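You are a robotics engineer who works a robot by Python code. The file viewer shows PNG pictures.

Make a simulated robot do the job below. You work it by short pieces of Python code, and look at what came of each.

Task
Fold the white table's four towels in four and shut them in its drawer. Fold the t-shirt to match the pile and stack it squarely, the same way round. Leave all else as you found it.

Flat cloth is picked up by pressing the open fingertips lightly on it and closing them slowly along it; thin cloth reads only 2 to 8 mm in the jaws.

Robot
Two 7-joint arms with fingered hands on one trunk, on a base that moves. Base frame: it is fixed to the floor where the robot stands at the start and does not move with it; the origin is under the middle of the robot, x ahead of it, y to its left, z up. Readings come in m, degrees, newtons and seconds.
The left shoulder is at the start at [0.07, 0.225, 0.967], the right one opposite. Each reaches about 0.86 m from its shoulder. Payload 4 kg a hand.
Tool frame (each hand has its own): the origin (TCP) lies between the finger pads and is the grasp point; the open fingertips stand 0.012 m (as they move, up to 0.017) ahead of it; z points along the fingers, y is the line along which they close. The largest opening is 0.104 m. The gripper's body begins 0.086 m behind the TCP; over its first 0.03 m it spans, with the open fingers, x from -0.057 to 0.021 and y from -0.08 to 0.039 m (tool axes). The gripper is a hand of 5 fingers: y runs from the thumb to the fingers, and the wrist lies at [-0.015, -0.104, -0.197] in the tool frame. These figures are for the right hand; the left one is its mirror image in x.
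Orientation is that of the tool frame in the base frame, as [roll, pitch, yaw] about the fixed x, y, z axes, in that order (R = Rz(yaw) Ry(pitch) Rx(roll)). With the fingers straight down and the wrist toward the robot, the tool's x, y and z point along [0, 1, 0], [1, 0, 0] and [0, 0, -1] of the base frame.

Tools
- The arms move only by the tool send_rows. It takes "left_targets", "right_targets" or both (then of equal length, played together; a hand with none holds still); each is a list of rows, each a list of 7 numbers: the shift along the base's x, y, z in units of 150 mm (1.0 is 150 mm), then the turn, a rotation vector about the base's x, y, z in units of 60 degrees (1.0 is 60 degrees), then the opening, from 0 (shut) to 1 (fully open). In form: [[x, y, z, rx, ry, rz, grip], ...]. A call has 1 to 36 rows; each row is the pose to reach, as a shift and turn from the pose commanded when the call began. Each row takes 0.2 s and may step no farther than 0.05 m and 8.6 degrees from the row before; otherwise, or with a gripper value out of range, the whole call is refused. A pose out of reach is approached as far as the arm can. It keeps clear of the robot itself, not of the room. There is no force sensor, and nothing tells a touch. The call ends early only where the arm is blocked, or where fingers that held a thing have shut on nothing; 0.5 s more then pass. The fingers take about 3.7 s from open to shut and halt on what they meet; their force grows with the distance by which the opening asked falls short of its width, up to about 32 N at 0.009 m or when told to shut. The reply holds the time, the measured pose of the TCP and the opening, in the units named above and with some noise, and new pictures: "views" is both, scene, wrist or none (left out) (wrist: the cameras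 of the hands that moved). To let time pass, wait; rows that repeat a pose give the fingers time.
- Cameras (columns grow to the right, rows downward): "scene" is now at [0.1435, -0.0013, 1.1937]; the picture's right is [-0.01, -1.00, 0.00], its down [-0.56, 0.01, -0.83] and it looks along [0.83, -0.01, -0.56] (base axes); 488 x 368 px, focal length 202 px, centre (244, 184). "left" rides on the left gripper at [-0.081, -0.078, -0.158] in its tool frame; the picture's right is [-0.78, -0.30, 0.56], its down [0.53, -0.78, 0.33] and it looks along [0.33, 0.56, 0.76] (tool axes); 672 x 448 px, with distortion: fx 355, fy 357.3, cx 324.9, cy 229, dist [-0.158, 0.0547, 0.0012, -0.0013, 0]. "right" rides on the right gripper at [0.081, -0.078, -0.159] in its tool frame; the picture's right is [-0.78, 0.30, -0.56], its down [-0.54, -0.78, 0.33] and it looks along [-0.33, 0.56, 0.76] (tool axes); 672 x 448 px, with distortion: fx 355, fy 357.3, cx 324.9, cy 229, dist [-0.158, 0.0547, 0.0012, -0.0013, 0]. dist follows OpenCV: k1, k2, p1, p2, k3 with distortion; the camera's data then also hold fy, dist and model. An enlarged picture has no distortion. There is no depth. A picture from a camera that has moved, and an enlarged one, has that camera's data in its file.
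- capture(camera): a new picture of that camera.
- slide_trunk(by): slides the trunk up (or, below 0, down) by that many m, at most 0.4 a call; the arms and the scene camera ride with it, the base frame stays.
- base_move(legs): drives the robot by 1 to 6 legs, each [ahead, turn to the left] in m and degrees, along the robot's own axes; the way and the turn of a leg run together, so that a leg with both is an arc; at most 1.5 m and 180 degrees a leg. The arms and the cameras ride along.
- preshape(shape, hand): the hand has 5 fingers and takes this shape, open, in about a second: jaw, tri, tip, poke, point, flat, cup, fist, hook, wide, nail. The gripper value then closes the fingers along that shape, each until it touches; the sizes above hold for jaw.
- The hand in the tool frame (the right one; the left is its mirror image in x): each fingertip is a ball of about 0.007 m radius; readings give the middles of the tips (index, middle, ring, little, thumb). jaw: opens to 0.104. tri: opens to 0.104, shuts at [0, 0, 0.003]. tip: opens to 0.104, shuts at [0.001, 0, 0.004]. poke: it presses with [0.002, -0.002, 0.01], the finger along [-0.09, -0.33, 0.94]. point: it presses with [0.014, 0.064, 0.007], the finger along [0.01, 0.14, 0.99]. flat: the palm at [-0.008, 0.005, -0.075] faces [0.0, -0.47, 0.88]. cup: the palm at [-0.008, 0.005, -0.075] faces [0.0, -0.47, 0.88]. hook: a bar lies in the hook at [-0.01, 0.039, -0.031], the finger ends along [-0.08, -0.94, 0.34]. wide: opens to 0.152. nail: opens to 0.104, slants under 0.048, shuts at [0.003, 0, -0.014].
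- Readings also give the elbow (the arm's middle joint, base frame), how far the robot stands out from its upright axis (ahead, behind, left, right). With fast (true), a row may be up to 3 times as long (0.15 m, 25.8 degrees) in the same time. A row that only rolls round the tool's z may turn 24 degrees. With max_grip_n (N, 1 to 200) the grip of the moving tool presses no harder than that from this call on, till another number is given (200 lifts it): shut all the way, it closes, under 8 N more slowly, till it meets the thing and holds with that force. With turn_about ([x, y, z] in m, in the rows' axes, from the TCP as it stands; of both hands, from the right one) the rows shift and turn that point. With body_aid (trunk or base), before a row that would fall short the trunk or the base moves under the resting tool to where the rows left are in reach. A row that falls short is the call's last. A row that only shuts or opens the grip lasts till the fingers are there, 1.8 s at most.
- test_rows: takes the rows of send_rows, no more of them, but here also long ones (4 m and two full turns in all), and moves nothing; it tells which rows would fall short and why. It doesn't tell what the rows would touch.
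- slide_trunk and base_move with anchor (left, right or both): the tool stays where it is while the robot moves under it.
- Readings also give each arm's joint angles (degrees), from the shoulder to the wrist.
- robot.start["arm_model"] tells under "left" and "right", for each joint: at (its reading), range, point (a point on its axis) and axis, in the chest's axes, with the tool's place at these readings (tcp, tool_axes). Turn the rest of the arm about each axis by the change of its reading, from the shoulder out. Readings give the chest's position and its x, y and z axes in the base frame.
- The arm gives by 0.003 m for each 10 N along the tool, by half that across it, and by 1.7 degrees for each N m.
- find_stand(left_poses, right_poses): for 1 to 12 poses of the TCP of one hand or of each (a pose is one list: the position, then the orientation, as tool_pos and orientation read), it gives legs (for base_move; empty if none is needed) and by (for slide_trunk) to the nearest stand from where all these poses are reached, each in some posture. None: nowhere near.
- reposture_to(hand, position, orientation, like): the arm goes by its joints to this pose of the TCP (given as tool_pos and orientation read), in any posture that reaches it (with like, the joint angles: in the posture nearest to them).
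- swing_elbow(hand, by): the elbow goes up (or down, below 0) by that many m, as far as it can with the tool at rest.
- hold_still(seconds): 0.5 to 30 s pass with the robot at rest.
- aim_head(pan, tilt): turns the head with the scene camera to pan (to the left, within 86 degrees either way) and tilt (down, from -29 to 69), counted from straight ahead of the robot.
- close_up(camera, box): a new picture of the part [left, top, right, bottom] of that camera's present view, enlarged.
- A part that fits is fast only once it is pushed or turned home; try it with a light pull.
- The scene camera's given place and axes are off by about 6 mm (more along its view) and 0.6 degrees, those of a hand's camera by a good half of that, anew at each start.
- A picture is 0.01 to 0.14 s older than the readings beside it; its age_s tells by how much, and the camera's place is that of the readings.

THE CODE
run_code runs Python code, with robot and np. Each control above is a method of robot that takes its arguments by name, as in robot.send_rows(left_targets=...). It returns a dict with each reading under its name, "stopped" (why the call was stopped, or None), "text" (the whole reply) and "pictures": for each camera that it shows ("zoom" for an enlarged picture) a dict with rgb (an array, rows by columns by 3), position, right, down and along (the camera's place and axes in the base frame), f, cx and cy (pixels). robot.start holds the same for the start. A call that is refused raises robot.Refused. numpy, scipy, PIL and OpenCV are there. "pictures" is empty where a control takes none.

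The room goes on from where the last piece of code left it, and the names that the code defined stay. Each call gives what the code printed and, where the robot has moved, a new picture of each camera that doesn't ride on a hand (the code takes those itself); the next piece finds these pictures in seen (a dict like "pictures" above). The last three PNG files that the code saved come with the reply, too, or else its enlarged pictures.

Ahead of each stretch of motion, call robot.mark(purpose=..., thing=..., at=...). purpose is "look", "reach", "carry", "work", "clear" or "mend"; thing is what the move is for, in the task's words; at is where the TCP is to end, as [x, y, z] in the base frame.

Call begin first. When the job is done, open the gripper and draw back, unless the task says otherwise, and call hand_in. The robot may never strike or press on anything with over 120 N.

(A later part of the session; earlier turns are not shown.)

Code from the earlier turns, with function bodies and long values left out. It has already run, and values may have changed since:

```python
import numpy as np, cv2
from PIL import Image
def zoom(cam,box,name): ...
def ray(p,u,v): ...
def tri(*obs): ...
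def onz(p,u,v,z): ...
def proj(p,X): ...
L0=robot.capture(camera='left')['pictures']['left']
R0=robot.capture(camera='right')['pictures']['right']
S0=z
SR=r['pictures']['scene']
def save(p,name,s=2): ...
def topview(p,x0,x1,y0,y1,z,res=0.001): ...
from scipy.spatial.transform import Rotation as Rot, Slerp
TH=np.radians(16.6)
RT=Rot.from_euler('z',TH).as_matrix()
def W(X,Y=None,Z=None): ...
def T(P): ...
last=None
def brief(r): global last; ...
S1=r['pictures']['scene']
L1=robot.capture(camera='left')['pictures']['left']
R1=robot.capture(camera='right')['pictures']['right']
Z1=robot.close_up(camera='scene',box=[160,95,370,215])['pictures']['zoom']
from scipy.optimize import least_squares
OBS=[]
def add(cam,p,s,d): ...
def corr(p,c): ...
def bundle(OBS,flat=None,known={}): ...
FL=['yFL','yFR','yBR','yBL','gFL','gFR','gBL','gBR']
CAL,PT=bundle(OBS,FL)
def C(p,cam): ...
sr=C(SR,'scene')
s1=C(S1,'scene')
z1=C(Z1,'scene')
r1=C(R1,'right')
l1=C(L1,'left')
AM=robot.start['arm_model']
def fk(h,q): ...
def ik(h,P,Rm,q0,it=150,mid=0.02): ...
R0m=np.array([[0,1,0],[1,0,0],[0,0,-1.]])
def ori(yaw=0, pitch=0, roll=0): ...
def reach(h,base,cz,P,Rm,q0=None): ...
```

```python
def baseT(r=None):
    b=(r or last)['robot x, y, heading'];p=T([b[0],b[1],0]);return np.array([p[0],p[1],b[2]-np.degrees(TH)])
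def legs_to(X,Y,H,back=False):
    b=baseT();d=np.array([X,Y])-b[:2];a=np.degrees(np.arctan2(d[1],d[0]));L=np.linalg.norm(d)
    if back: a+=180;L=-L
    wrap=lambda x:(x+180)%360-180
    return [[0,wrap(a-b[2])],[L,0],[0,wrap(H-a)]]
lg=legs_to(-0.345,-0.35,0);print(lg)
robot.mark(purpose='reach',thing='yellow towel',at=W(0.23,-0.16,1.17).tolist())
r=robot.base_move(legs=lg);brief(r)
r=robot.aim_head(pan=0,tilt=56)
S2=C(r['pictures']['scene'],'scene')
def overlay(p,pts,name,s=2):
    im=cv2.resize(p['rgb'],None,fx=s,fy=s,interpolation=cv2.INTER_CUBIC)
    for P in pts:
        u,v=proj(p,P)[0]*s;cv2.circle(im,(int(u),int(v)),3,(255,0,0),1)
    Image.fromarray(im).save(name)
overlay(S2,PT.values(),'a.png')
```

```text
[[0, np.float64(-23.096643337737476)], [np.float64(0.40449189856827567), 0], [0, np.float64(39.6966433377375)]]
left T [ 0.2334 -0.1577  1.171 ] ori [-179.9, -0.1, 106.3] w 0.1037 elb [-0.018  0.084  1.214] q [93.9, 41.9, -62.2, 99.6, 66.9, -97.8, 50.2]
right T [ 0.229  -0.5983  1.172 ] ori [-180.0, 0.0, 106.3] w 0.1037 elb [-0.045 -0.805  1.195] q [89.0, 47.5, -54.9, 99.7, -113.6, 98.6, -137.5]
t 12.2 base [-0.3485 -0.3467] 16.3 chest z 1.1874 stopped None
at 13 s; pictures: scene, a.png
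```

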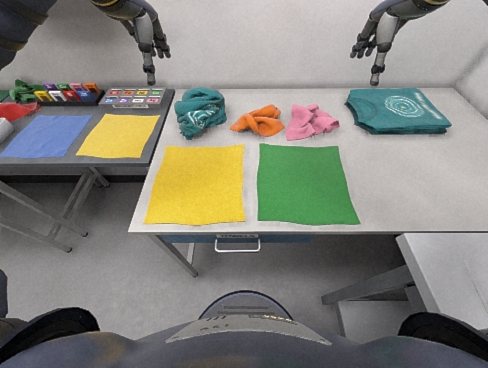

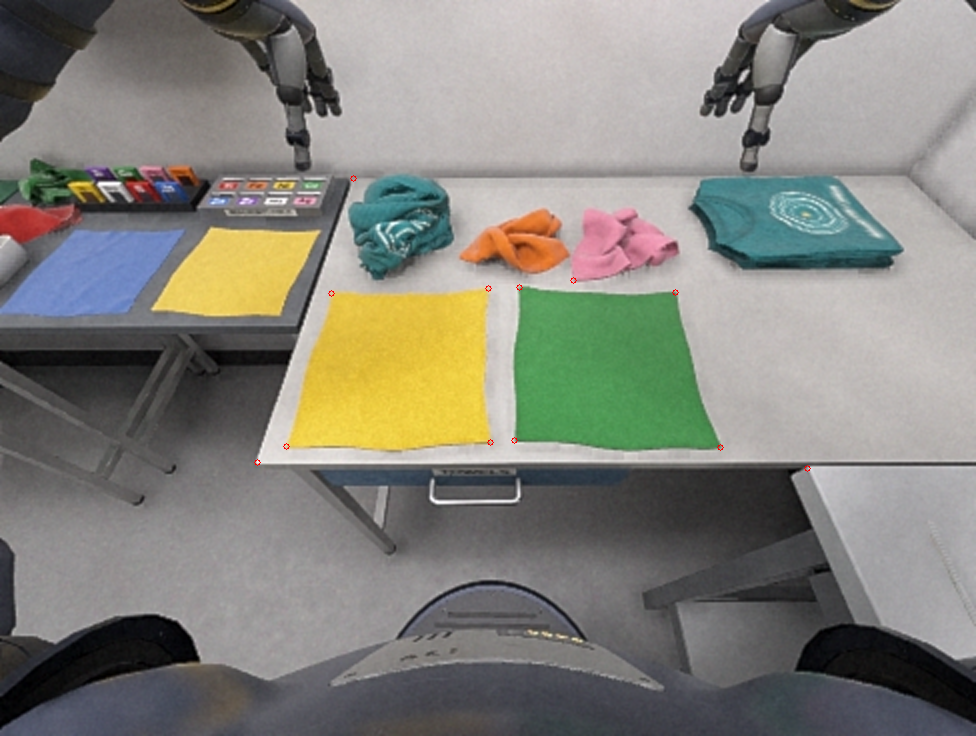

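```python
def cap(cam='scene'): return C(robot.capture(camera=cam)['pictures'][cam],cam)
def zcap(box,cam='scene'): return C(robot.close_up(camera=cam,box=[float(b) for b in box])['pictures']['zoom'],cam)
def ortho(ps,X0,X1,Y0,Y1,z,res):
    xs=X1-res*(np.arange(int(round((X1-X0)/res)))+.5);ys=Y1-res*(np.arange(int(round((Y1-Y0)/res)))+.5)
    X,Y=np.meshgrid(xs,ys,indexing='ij');P=W(np.stack([X.ravel(),Y.ravel(),np.full(X.size,z)],1))
    out=np.zeros(X.shape+(3,),np.uint8)
    for p in ps:
        uv=(proj(p,P)-0.5).astype(np.float32);dep=(P-p['position'])@p['along'];uv[dep<0.05]=-9
        u=uv[:,0].reshape(X.shape);v=uv[:,1].reshape(X.shape);H,Wd=p['rgb'].shape[:2]
        m=(u>=1)&(u<=Wd-2)&(v>=1)&(v<=H-2)
        out[m]=cv2.remap(p['rgb'],u,v,cv2.INTER_CUBIC)[m]
    return out
def grid(im,X0,X1,Y0,Y1,res,step=0.05):
    im=im.copy();ov=im.copy()
    for x in np.arange(np.ceil(X0/step)*step,X1,step):
        v=int((X1-x)/res);cv2.line(ov,(0,v),(im.shape[1],v),(255,255,255),1);cv2.putText(im,'%.2f'%x,(2,v-2),0,0.42,(200,0,0),1,cv2.LINE_AA);cv2.putText(ov,'%.2f'%x,(2,v-2),0,0.42,(200,0,0),1,cv2.LINE_AA)
    for y in np.arange(np.ceil(Y0/step)*step,Y1,step):
        u=int((Y1-y)/res);cv2.line(ov,(u,0),(u,im.shape[0]),(255,255,255),1)
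        for k in (im,ov): cv2.putText(k,'%.2f'%y,(u-18,12),0,0.38,(0,0,200),1,cv2.LINE_AA)
    return cv2.addWeighted(im,0.7,ov,0.3,0)
def tiles(X0,X1,Y0,Y1,z=0.825,w=110):
    s=cap();uv=proj(s,W(np.array([[x,y,zz] for x in (X0,X1) for y in (Y0,Y1) for zz in (z,)])))
    u0,v0=np.maximum(uv.min(0)-3,0);u1,v1=np.minimum(uv.max(0)+3,[488,368]);h=w*368/488
    nu=max(1,int(np.ceil((u1-u0-4)/(w-4))));nv=max(1,int(np.ceil((v1-v0-4)/(h-4))));ps=[s]
    for u in (np.linspace(u0,u1-w,nu) if nu>1 else [(u0+u1-w)/2]):
        for v in (np.linspace(v0,v1-h,nv) if nv>1 else [(v0+v1-h)/2]):
            u=np.clip(u,0,488-w);v=np.clip(v,0,368-h);ps.append(zcap([u,v,u+w,v+h]))
    return ps
def tmap(X0,X1,Y0,Y1,name='a.png',z=0.825,res=None,w=110,step=0.05):
    res=res or max((Y1-Y0)/1100,(X1-X0)/900)
    global MAP
    ps=tiles(X0,X1,Y0,Y1,z,w);im=ortho(ps,X0,X1,Y0,Y1,z,res);MAP=dict(im=im,X1=X1,Y1=Y1,res=res,ps=ps,z=z)
    Image.fromarray(grid(im,X0,X1,Y0,Y1,res,step)).save(name);return MAP
def zat(P,w=81,name=None,s=2):
    sc=cap();u,v=proj(sc,W(P))[0];h=w*368/488
    u=np.clip(u-w/2,0,488-w);v=np.clip(v-h/2,0,368-h);z=zcap([u,v,u+w,v+h])
    if name: save(z,name,s)
    return z
M0=tmap(-0.08,0.8,-1.45,0.08,'a.png',step=0.1)
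ZP=zat((0.55,-0.99,0.85),120,'b.png')
ZP2=zat((0.47,-0.87,0.84),60,'c.png')
```

```text
at 13 s; pictures: a.png, b.png, c.png
```

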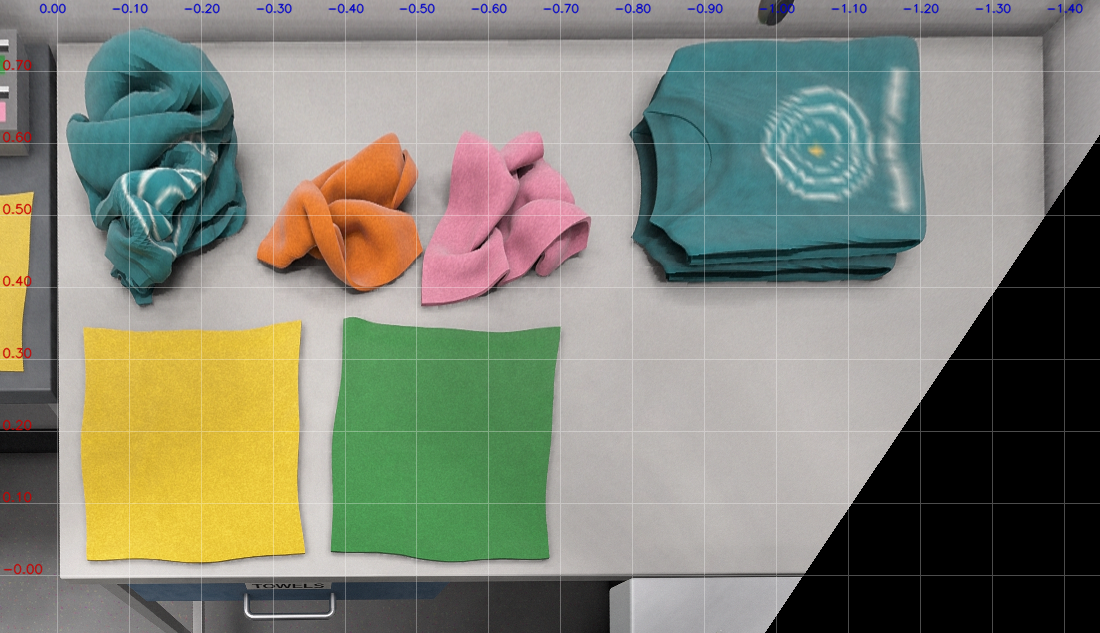

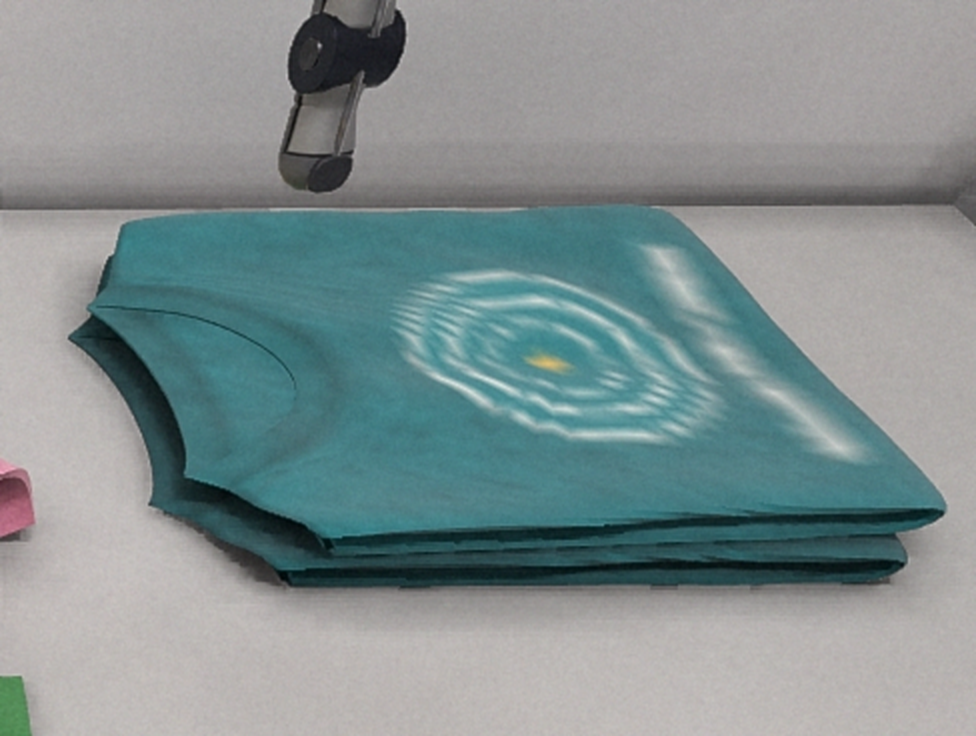

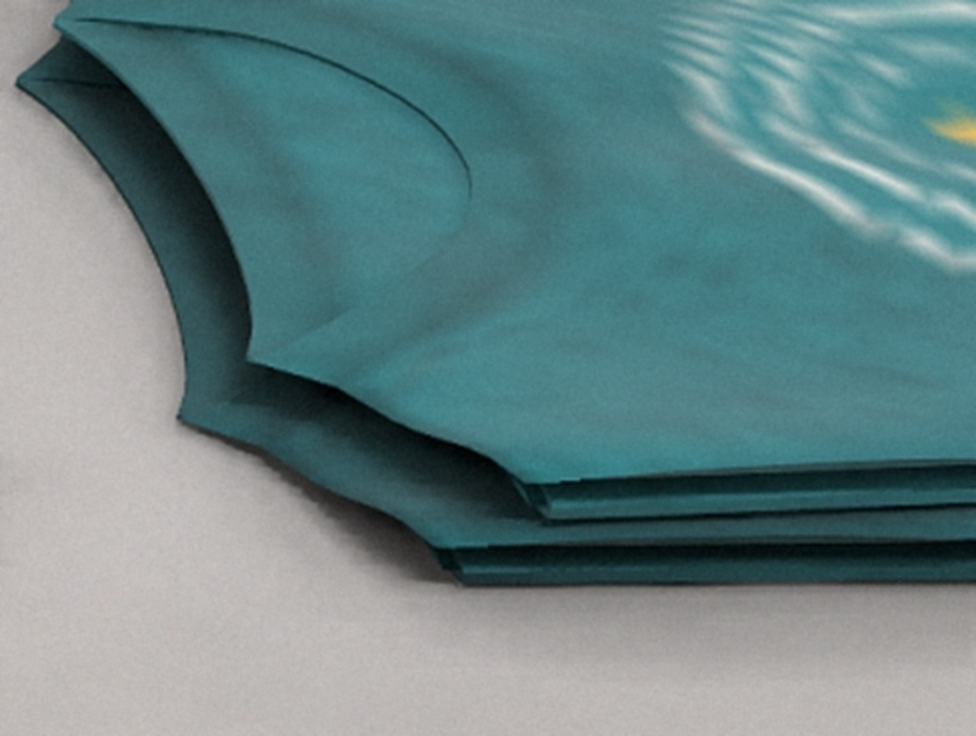

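```python
from scipy.interpolate import PchipInterpolator, CubicSpline
from scipy.spatial.transform import RotationSpline
CMD={}
def meas(h,r=None):
    r=r or last
    return T(r[h+'_tool_pos']),RT.T@Rot.from_euler('xyz',r[h+'_orientation'],degrees=True).as_matrix()
def sync(hs=('left','right'),r=None):
    for h in hs:
        P,R=meas(h,r);CMD[h]=(P,R,CMD[h][2] if h in CMD else 1.0)
def rpy(R): return Rot.from_matrix(RT@R).as_euler('xyz',degrees=True).tolist()
def mkrows(h,poses):
    P0,Rr,_=CMD[h]
    return [list(RT@(np.array(P)-P0)/0.15)+list(RT@Rot.from_matrix(R@Rr.T).as_rotvec(degrees=True)/60)+[float(np.clip(g,0,1))] for P,R,g in poses]
def play(left=None,right=None,views='none',quiet=False,**kw):
    global last
    d={h:p for h,p in (('left',left),('right',right)) if p}
    n=max(len(p) for p in d.values())
    d={h:list(p)+[p[-1]]*(n-len(p)) for h,p in d.items()}
    k=int(np.ceil(n/36));sz=int(np.ceil(n/k))
    for i in range(0,n,sz):
        a={h+'_targets':[[float(x) for x in row] for row in mkrows(h,p[i:i+sz])] for h,p in d.items()}
        if views!='none' and i+sz>=n: a['views']=views
        r=robot.send_rows(**a,**kw);last=r
        for h,p in d.items(): q=p[i:i+sz][-1];CMD[h]=(np.array(q[0],float),q[1],q[2])
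        if r['stopped']:
            print('STOPPED',r['stopped']);print(r['text'][:600]);sync(d.keys());break
    if not quiet: state()
    return r
def state(r=None):
    r=r or last
    for h in ('left','right'):
        P,R=meas(h,r);print(h,P,'err mm',((P-CMD[h][0])*1000).round(1),'deg',round(np.degrees(Rot.from_matrix(R@CMD[h][1].T).magnitude()),1),'w',r[h+'_gripper_width'],'elb',T(r[h+'_elbow']).round(2),'q',np.round(r[h+'_joint angles']).astype(int).tolist())
    print('t',r['time'],'cz',r['chest position'][2],'stopped',r['stopped'])
def tips(h,r=None):
    r=r or last;P,R=meas(h,r);return P+np.array(r[h+'_fingertips'])@R.T
def curve(h,wps,start=None):
    """wps: (P,R,g) list; returns function of s in [0,1] and its needed length in rows at full speed"""
    pts=[start or CMD[h]]+list(wps)
    P=np.array([p[0] for p in pts],float);Rs=Rot.from_matrix([p[1] for p in pts]);G=np.array([p[2] for p in pts],float)
    d=np.maximum(np.maximum(np.linalg.norm(np.diff(P,axis=0),axis=1)/0.05,np.degrees((Rs[1:]*Rs[:-1].inv()).magnitude())/8.6),1e-3)
    return P,Rs,G,d
def path(wl=None,wr=None,v=0.8,n=None,ease=True,sl=None,sr=None):
    """flowing path through waypoints for one or both hands (same count); v: share of the top speed"""
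    cs={h:curve(h,w,s) for h,w,s in (('left',wl,sl),('right',wr,sr)) if w}
    same=len({len(c[3]) for c in cs.values()})==1
    dd=np.max([c[3] for c in cs.values()],0) if same else None
    fs={}
    for h,(P,Rs,G,d) in cs.items():
        t=np.r_[0,np.cumsum(dd if same else d)];L=t[-1];t=t/L
        fs[h]=(PchipInterpolator(t,P),Slerp(t,Rs),t,G,L)
    N=n or max(1,int(np.ceil(max(f[4] for f in fs.values())/v)))
    while True:
        w=np.ones(N)
        if ease and N>=4: w[0]=0.55;w[-1]=0.45
        s=np.clip(np.cumsum(w)/w.sum(),0,1);out={};ok=True
        for h,(fp,fr,t,G,L) in fs.items():
            ss=np.r_[0,s];P=fp(ss);R=fr(ss);g=np.interp(ss,t,G)
            if np.linalg.norm(np.diff(P,axis=0),axis=1).max()>0.049 or np.degrees((R[1:]*R[:-1].inv()).magnitude()).max()>8.4: ok=False
            out[h]=[(P[i],R[i].as_matrix(),g[i]) for i in range(1,N+1)]
        if ok: return out
        N+=1
def go(wl=None,wr=None,v=0.8,n=None,**kw): return play(**path(wl,wr,v,n),**kw)
def test(**d):
    n=max(len(p) for p in d.values());st=int(np.ceil(n/36))
    a={h+'_targets':[[float(x) for x in row] for row in mkrows(h,(list(p)+[p[-1]]*(n-len(p)))[::-1][::st][::-1])] for h,p in d.items()}
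    r=robot.test_rows(**a);print(r['text'] if isinstance(r,dict) else r)
def mark(purpose,thing,P): robot.mark(purpose=purpose,thing=thing,at=[round(float(x),3) for x in W(P)])
A=np.array
mark('reach','yellow towel',(0.30,-0.36,0.98))
r=robot.slide_trunk(by=0.04);last=r;sync()
try:
    r=robot.reposture_to(hand='right',position=W(0.30,-0.40,1.0).tolist(),orientation=rpy(ori()),like=[62,15,-78,70,35,-62,58]);last=r;sync()
except robot.Refused as e: print(e)
state()
```

```text
left [ 0.2338 -0.1574  1.2111] err mm [0. 0. 0.] deg 0.0 w 0.1037 elb [-0.02  0.08  1.25] q [94, 42, -62, 100, 67, -98, 50]
right [ 0.2999 -0.4003  0.9997] err mm [0. 0. 0.] deg 0.0 w 0.1037 elb [ 0.03 -0.67  1.14] q [72, 20, -70, 85, 40, -82, 58]
t 19.6 cz 1.2276 stopped None
at 20 s; pictures: scene
```

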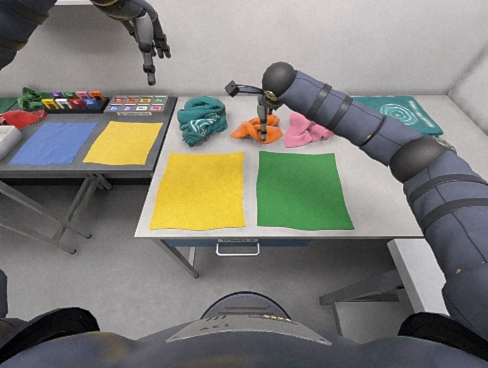

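```python
G0=0.42
PL=A([0.306,-0.062,0.852]);PR=A([0.316,-0.311,0.852])
mark('reach','yellow towel',PL)
r=go([(PL+[-0.01,0,0.10],ori(),0.6),(PL,ori(),G0)],[(PR+[0,0,0.06],ori(),0.6),(PR,ori(),G0)],v=0.7,views='wrist')
for h in ('left','right'): print(r[h+'_fingertips']);print(tips(h))
save(r['pictures']['left'],'a.png',1.3);save(r['pictures']['right'],'b.png',1.3)
```

```text
left [ 0.3053 -0.0623  0.8514] err mm [-0.7 -0.3 -0.6] deg 0.1 w 0.038 elb [-0.07  0.1   1.11] q [59, 46, -73, 81, 45, -51, 44]
right [ 0.3155 -0.3109  0.8523] err mm [-0.5  0.1  0.3] deg 0.3 w 0.0378 elb [ 0.02 -0.57  1.08] q [63, 2, -77, 59, 28, -66, 63]
t 22.5 cz 1.2281 stopped None
[[-0.0062, 0.0238, 0.0044], [0.0113, 0.0267, 0.0027], [0.027, 0.0299, -0.0002], [0.0424, 0.0301, -0.012], [-0.0011, -0.0213, 0.0023]]
[[ 0.3291 -0.0685  0.847 ]
 [ 0.332  -0.051   0.8487]
 [ 0.3352 -0.0353  0.8517]
 [ 0.3353 -0.0199  0.8635]
 [ 0.284  -0.0635  0.8491]]
[[0.0058, 0.0247, 0.0041], [-0.0114, 0.027, 0.0032], [-0.0267, 0.0298, -0.0005], [-0.0421, 0.032, -0.0121], [0.0019, -0.021, 0.0017]]
[[ 0.3403 -0.3052  0.8482]
 [ 0.3425 -0.3224  0.8491]
 [ 0.3452 -0.3378  0.8528]
 [ 0.3473 -0.3531  0.8645]
 [ 0.2945 -0.3089  0.8506]]
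at 22 s; pictures: scene, a.png, b.png
```

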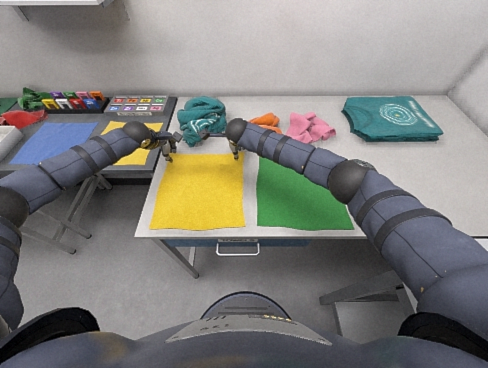

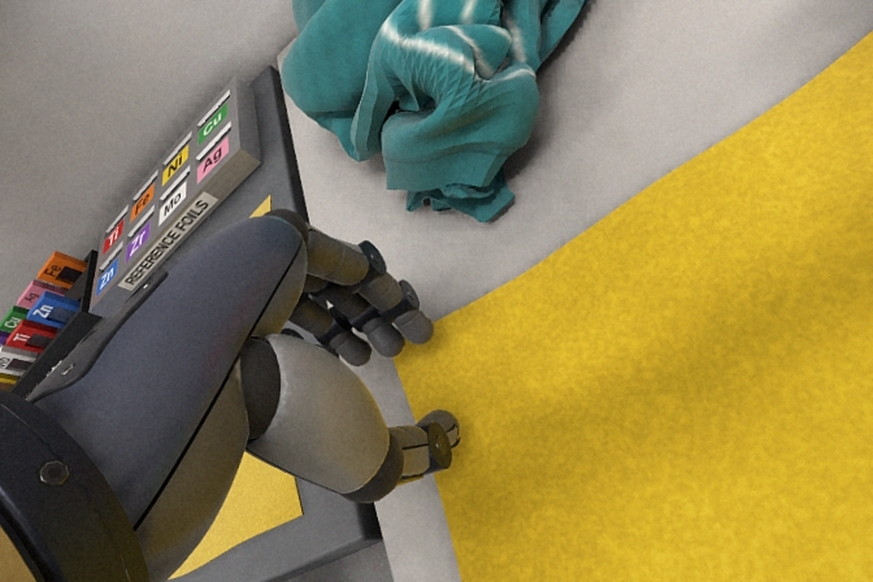

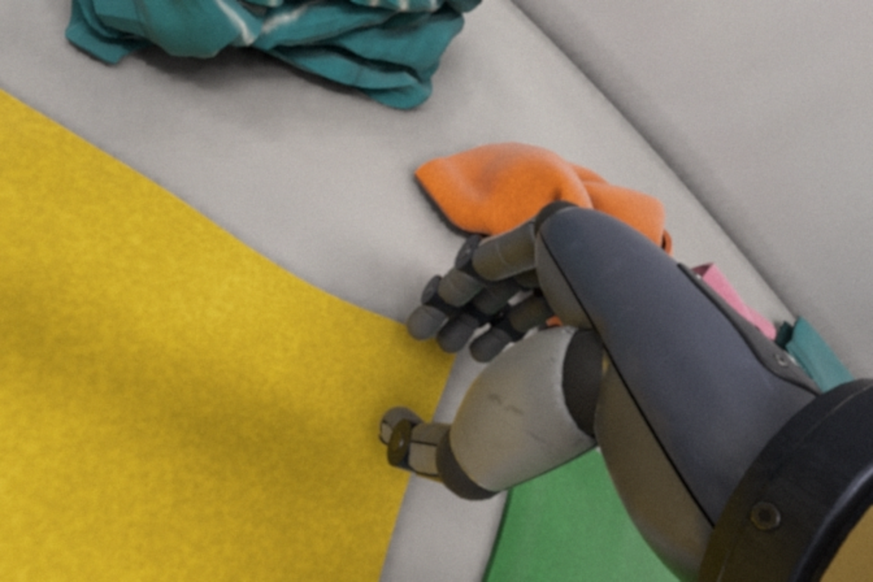

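```python
def tz(): 
    for h in ('left','right'): print('   ',h,'tool',A(last[h+'_fingertips'])[[0,1,2,4]][:,1:].ravel(),'z',tips(h)[[0,1,2,4],2])
PL[0]+=0.003;PR[0]+=0.003
for z in (0.833,):
    PL[2]=PR[2]=z
    r=go([(PL,ori(),G0)],[(PR,ori(),G0)],n=3,views='wrist');tz()
save(r['pictures']['left'],'a.png',1.3);save(r['pictures']['right'],'b.png',1.3)
```

```text
left [ 0.3083 -0.0618  0.8344] err mm [-0.7  0.2  1.4] deg 0.3 w 0.0434 elb [-0.06  0.1   1.1 ] q [57, 45, -73, 78, 44, -48, 44]
right [ 0.3192 -0.3108  0.8349] err mm [0.2 0.2 1.9] deg 0.3 w 0.0424 elb [ 0.02 -0.56  1.08] q [62, 1, -77, 55, 27, -63, 62]
t 23.6 cz 1.2282 stopped None
    left tool [ 0.0289  0.0034  0.0281  0.0035  0.0299 -0.0002 -0.0293  0.0026] z [0.8312 0.831  0.8348 0.8316]
    right tool [ 0.0281  0.0041  0.0278  0.0035  0.0298 -0.0005 -0.0304  0.0032] z [0.8308 0.8314 0.8354 0.8317]
at 24 s; pictures: scene, a.png, b.png
```

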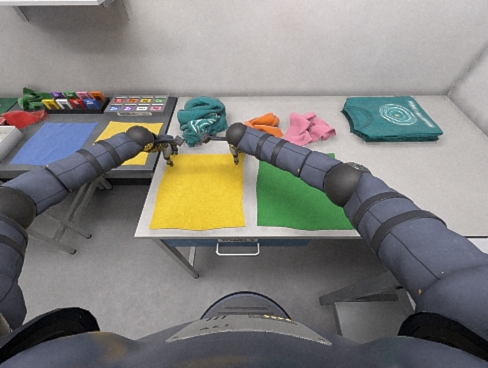

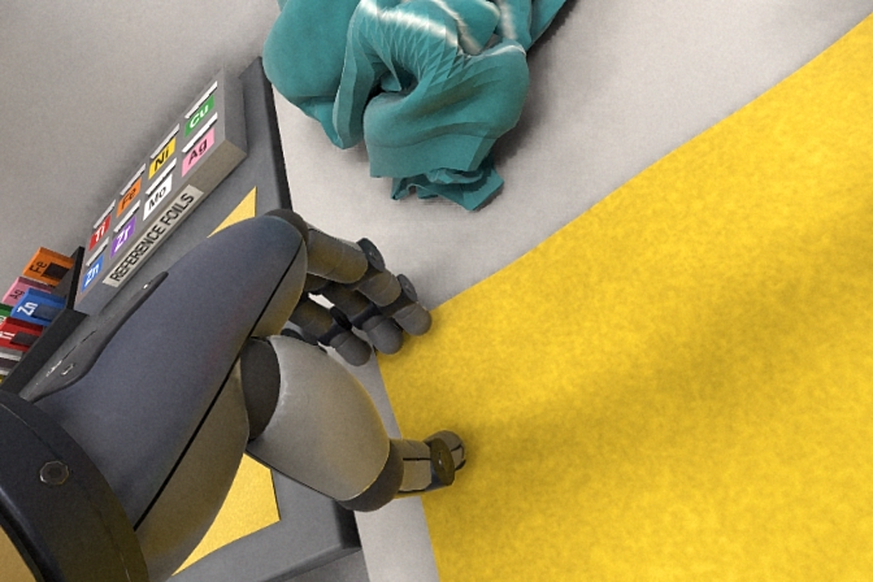

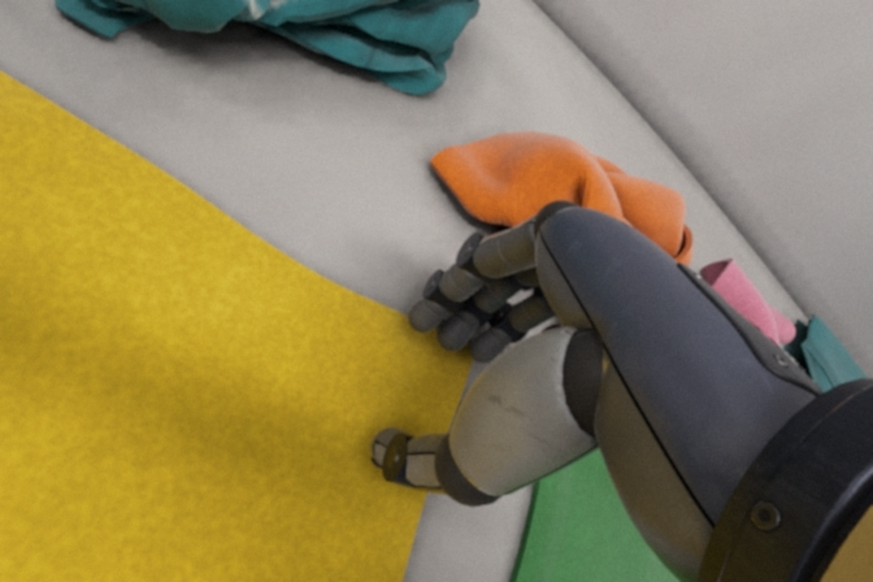

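```python
def grip(hs,g,n=None,dz=0,**kw):
    d={}
    for h in hs:
        P,R,g0=CMD[h];N=n or max(2,int(np.ceil(abs(g-g0)/0.05)))
        d[h]=[(P+[0,0,dz*(i+1)/N],R,g0+(g-g0)*(i+1)/N) for i in range(N)]
    return play(**d,**kw)
def wr(r=None,s=1.3):
    for h,nm in (('left','a.png'),('right','b.png')):
        if r and h in r['pictures']: save(r['pictures'][h],nm,s)
B=('left','right')
mark('reach','yellow towel',PL)
r=grip(B,0,n=6,views='wrist');tz();wr(r)
```

```text
left [ 0.3083 -0.0622  0.834 ] err mm [-0.7 -0.2  1. ] deg 0.2 w 0.0074 elb [-0.06  0.1   1.1 ] q [57, 45, -73, 78, 44, -48, 44]
right [ 0.3194 -0.3115  0.834 ] err mm [ 0.4 -0.5  1. ] deg 0.3 w 0.0079 elb [ 0.02 -0.56  1.08] q [62, 1, -77, 55, 27, -63, 63]
t 25.5 cz 1.2281 stopped None
    left tool [ 0.0113  0.0034  0.0106  0.0034  0.0075  0.0001  0.0013 -0.0026] z [0.8306 0.8306 0.8339 0.8366]
    right tool [ 0.0099  0.0026  0.0086  0.0013  0.0078  0.0003  0.0003 -0.0017] z [0.8314 0.8327 0.8337 0.8357]
at 26 s; pictures: scene, a.png, b.png
```

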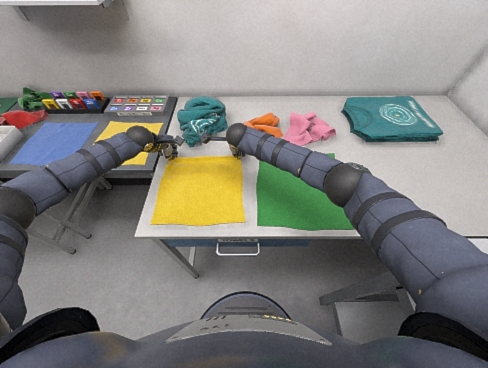

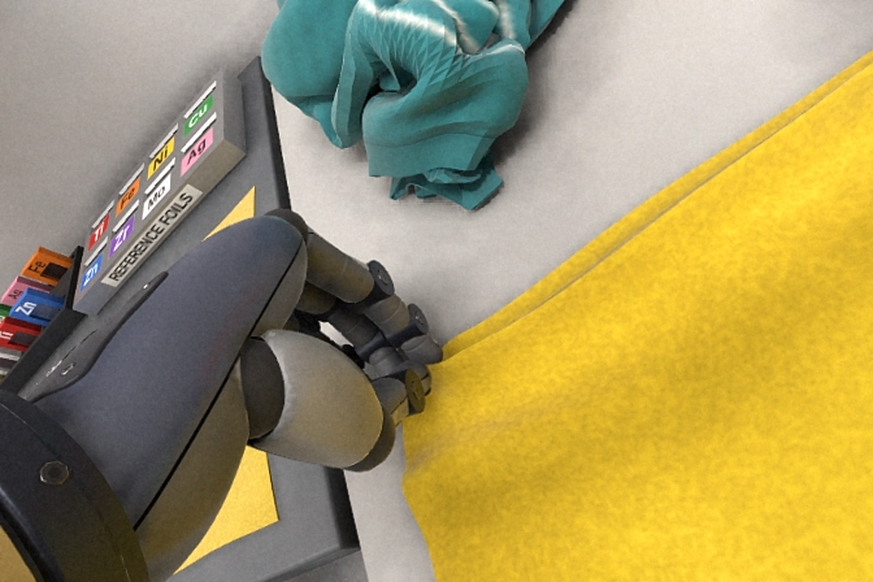

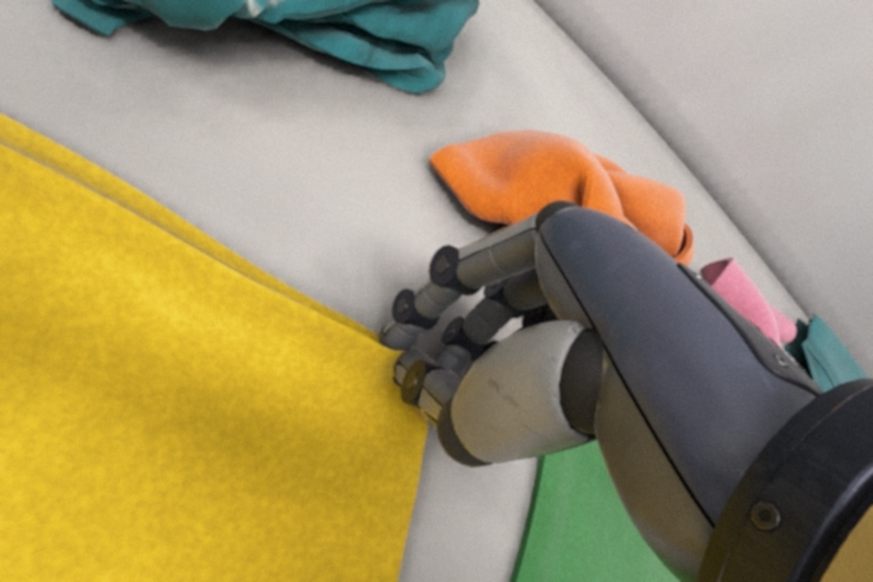

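```python
m=tmap(-0.03,0.42,-0.42,0.03,'a.png')
zat((0.31,-0.06,0.835),60,'b.png');zat((0.32,-0.31,0.835),60,'c.png');
```

```text
at 26 s; pictures: a.png, b.png, c.png
```

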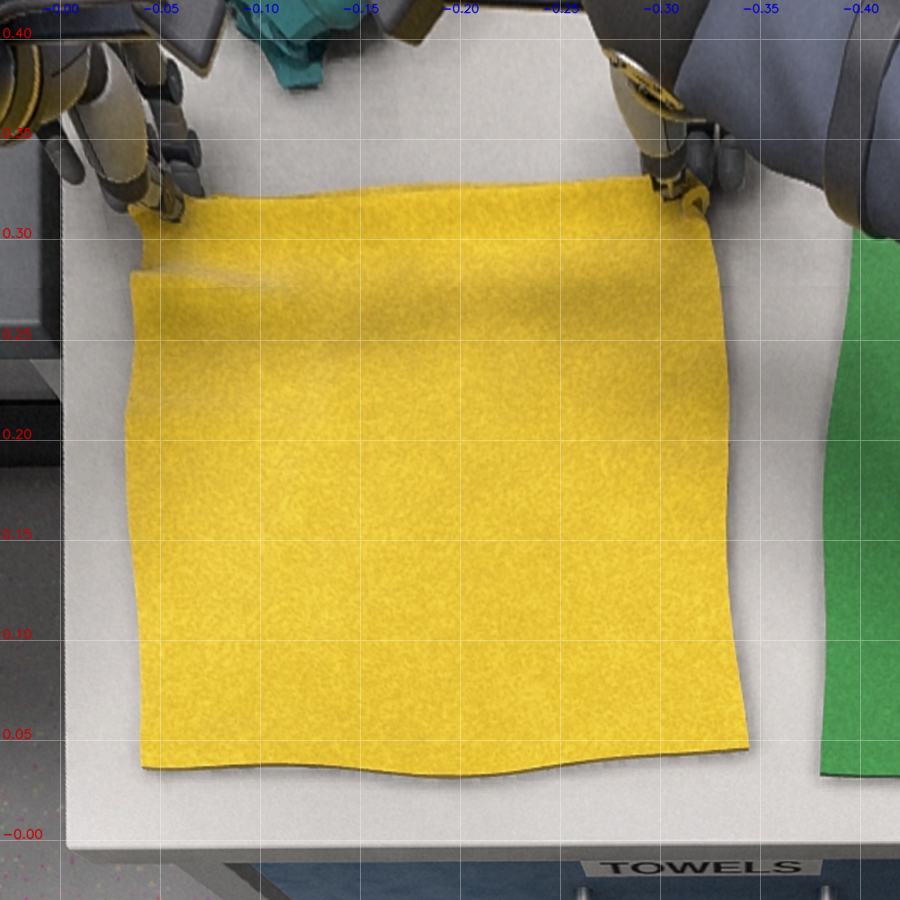

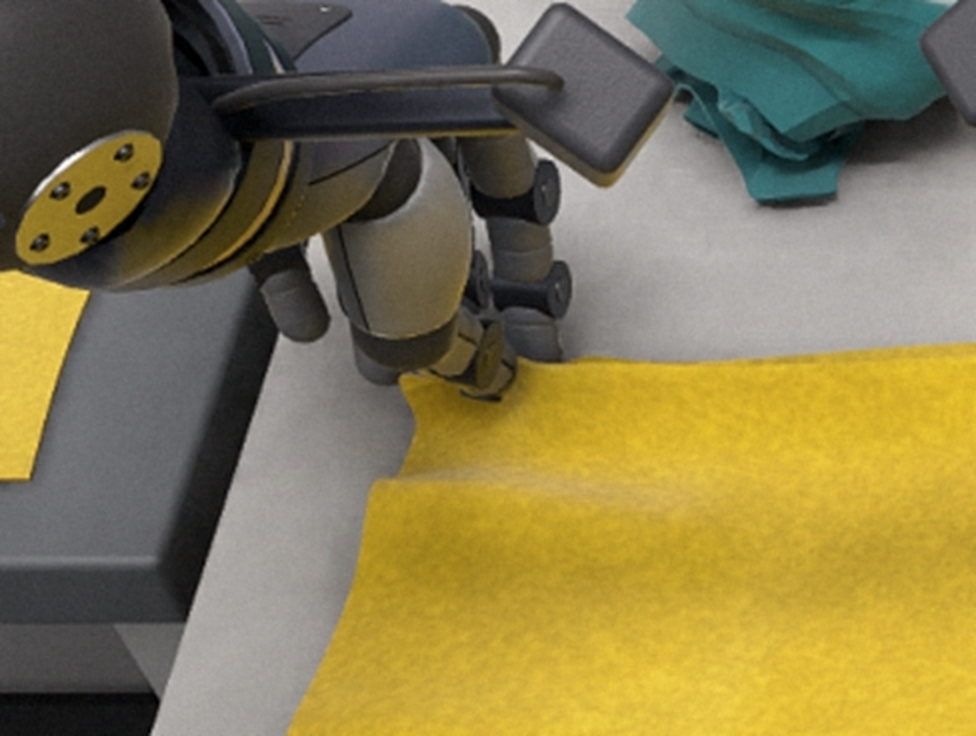

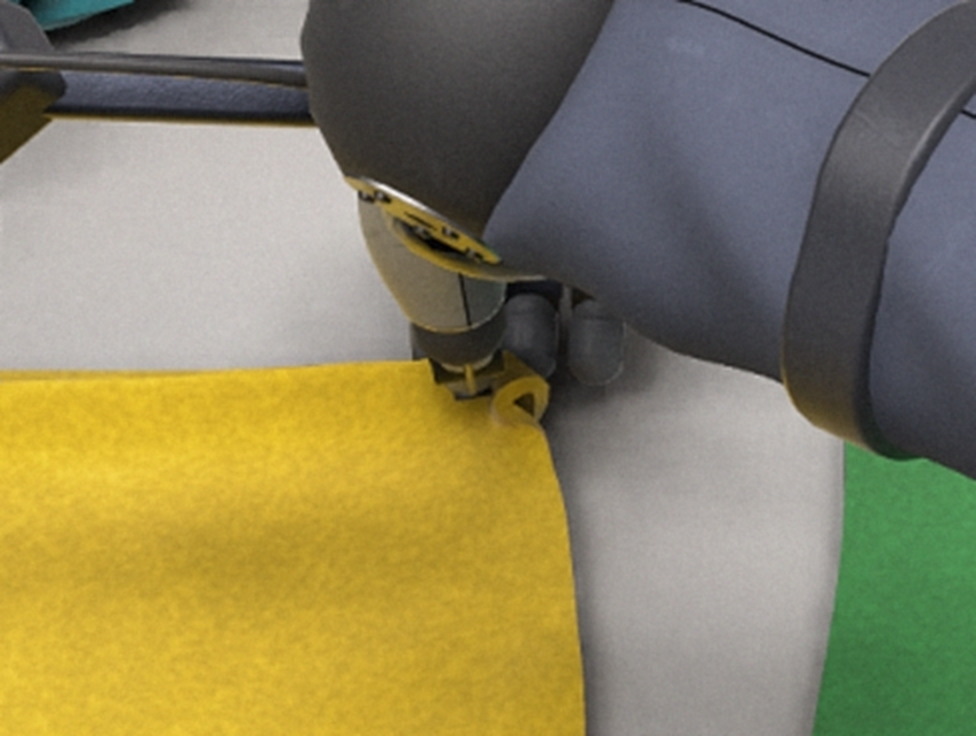

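```python
mark('work','yellow towel',(0.08,-0.066,0.85))
def arc(P0,P1,hgt,R0_,R1_,g=0,ss=(0.12,0.3,0.5,0.7,0.88,1.0)):
    P0=A(P0,float);P1=A(P1,float);sl=Slerp([0,1],Rot.from_matrix([R0_,R1_]));o=[]
    for s in ss:
        u=0.5*s+0.5*(1-np.cos(np.pi*s))/2
        P=P0+(P1-P0)*u;P[2]+=hgt*np.sin(np.pi*s);o.append((P,sl(s).as_matrix(),g))
    return o
EL=A([0.083,-0.067,0.853]);ER=A([0.091,-0.316,0.853])
pp=path(arc(CMD['left'][0],EL,0.095,ori(),ori(0,25)),arc(CMD['right'][0],ER,0.095,ori(),ori(0,25)),v=0.45)
print(len(pp['left']));test(**pp)
k=5
r=play(pp['left'][:k],pp['right'][:k],views='wrist');wr(r)
```

```text
14
every row is in reach
left fingertips at the last pose, as now bent (base frame): [[0.715, 0.229, 0.854], [0.71, 0.248, 0.854], [0.7, 0.261, 0.856], [0.692, 0.275, 0.867], [0.703, 0.234, 0.856]]
right fingertips at the last pose, as now bent (base frame): [[0.791, 0.011, 0.855], [0.793, -0.011, 0.855], [0.795, -0.027, 0.856], [0.797, -0.044, 0.867], [0.782, 0.0, 0.856]]
left [ 0.244  -0.0647  0.9198] err mm [-1.  -1.3  0.5] deg 0.4 w 0.0018 elb [-0.12  0.15  1.13] q [56, 60, -70, 106, 35, -55, 57]
right [ 0.2539 -0.3124  0.9196] err mm [-0.5  0.   0.3] deg 0.2 w 0.002 elb [ 0.02 -0.62  1.08] q [63, 11, -78, 88, 20, -82, 75]
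t 27.4 cz 1.2269 stopped None
at 28 s; pictures: scene, a.png, b.png
```

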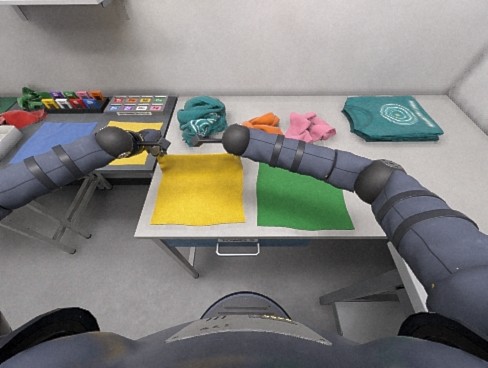

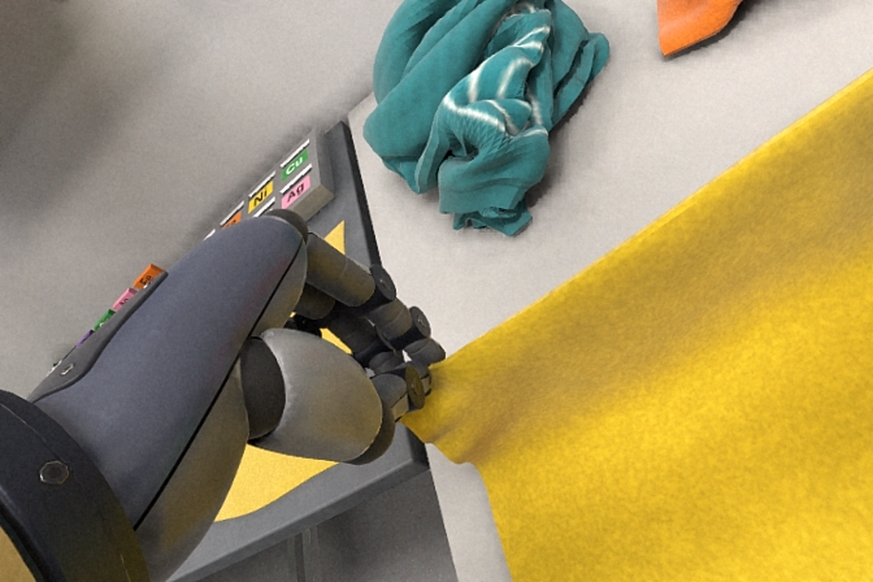

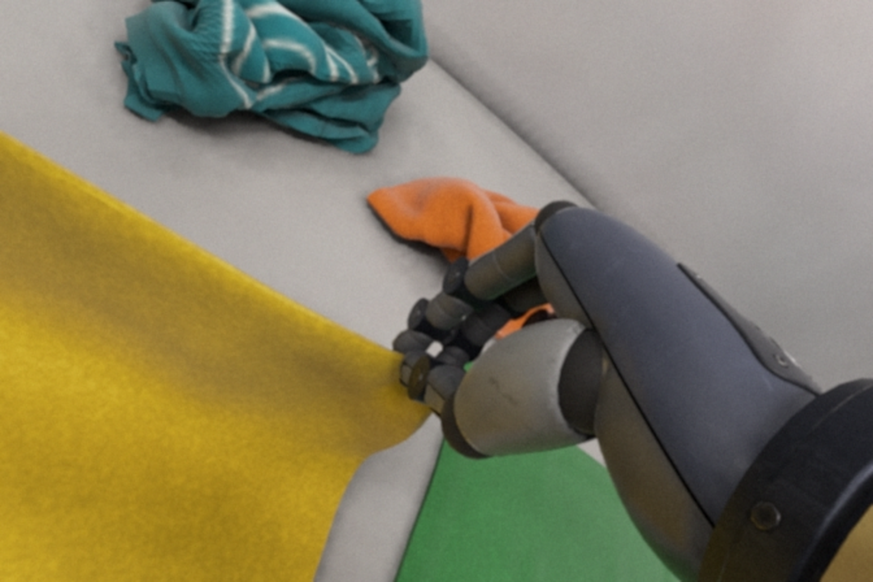

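```python
r=play(pp['left'][k:],pp['right'][k:],views='wrist');wr(r)
m=tmap(-0.03,0.42,-0.42,0.03,'c.png')
```

```text
left [ 0.0824 -0.0678  0.8529] err mm [-0.6 -0.8 -0.1] deg 0.3 w 0.0016 elb [-0.23  0.19  1.13] q [24, 74, -75, 130, -29, -57, 103]
right [ 0.0901 -0.3154  0.8535] err mm [-0.9  0.6  0.5] deg 0.5 w 0.002 elb [-0.03 -0.64  1.01] q [50, 14, -101, 112, -15, -100, 98]
t 29.8 cz 1.2278 stopped None
at 30 s; pictures: scene, a.png, b.png, c.png
```

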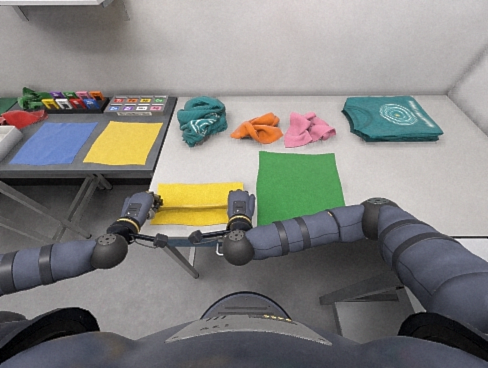

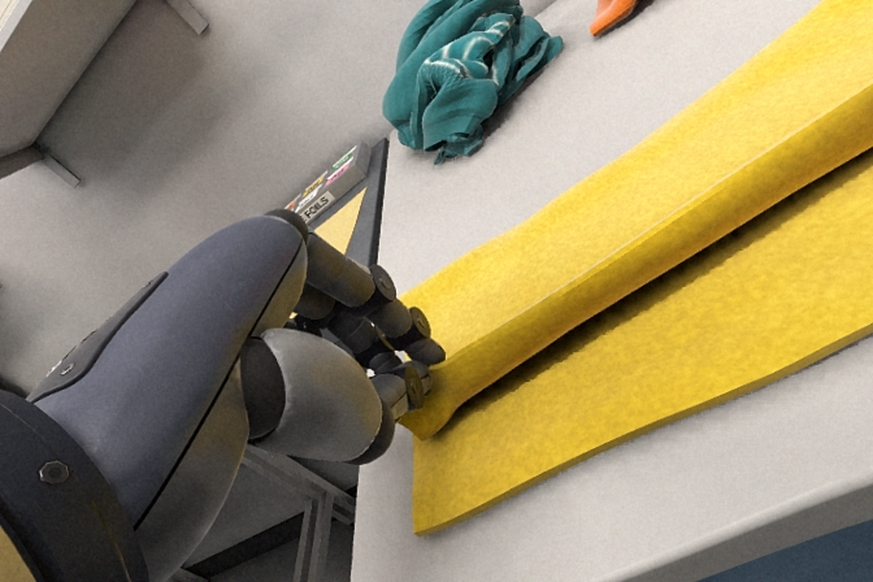

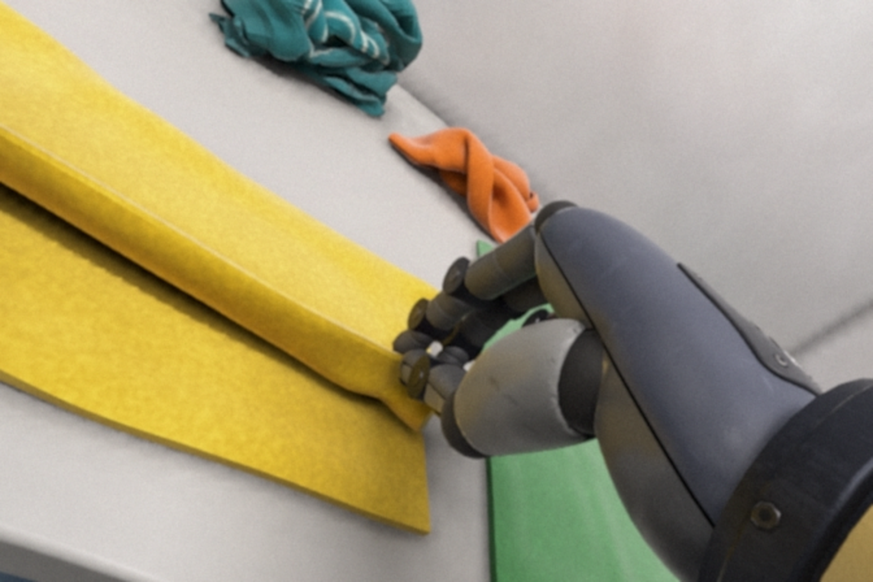

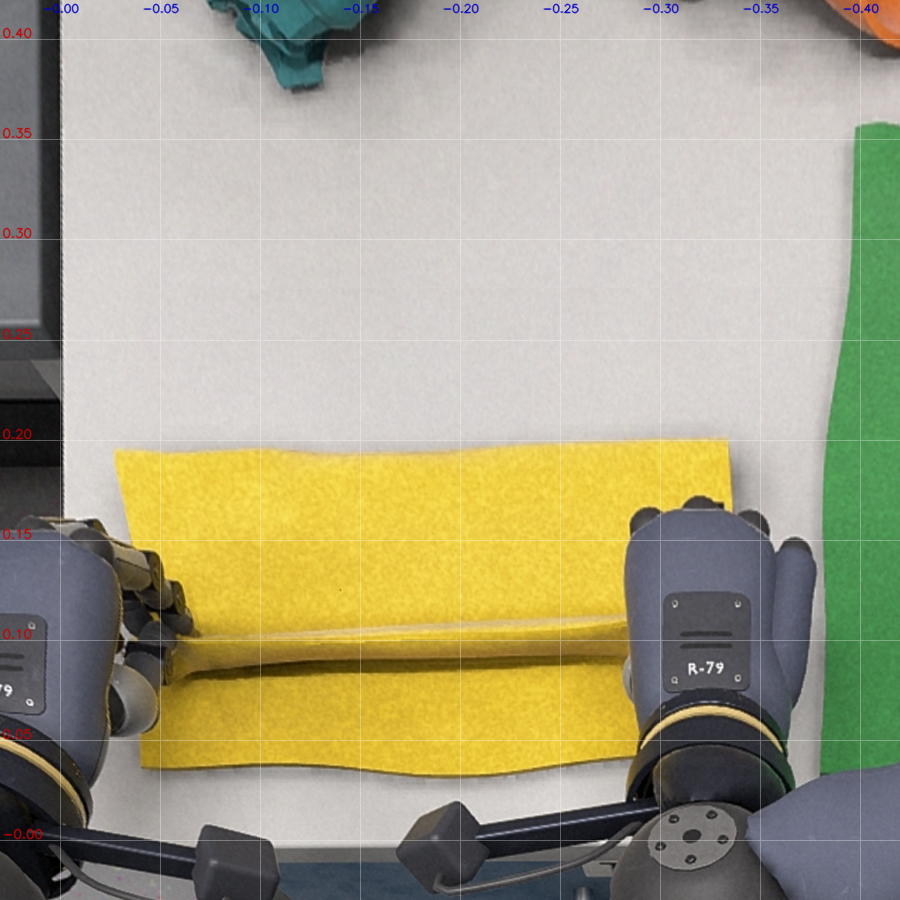

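```python
mark('clear','yellow towel',(0.03,-0.06,0.92))
r=go([(EL+[-0.006,0,-0.003],ori(0,25),0.3)],[(ER+[-0.006,0,-0.003],ori(0,25),0.3)],n=5,views='wrist');wr(r)
```

```text
left [ 0.0765 -0.0664  0.8495] err mm [-0.5  0.6 -0.5] deg 0.2 w 0.0291 elb [-0.23  0.19  1.13] q [23, 75, -76, 130, -31, -57, 104]
right [ 0.0857 -0.316   0.8501] err mm [0.7 0.  0.1] deg 0.5 w 0.0306 elb [-0.04 -0.64  1.01] q [49, 14, -101, 112, -15, -100, 99]
t 31.2 cz 1.2277 stopped None
at 31 s; pictures: scene, a.png, b.png
```

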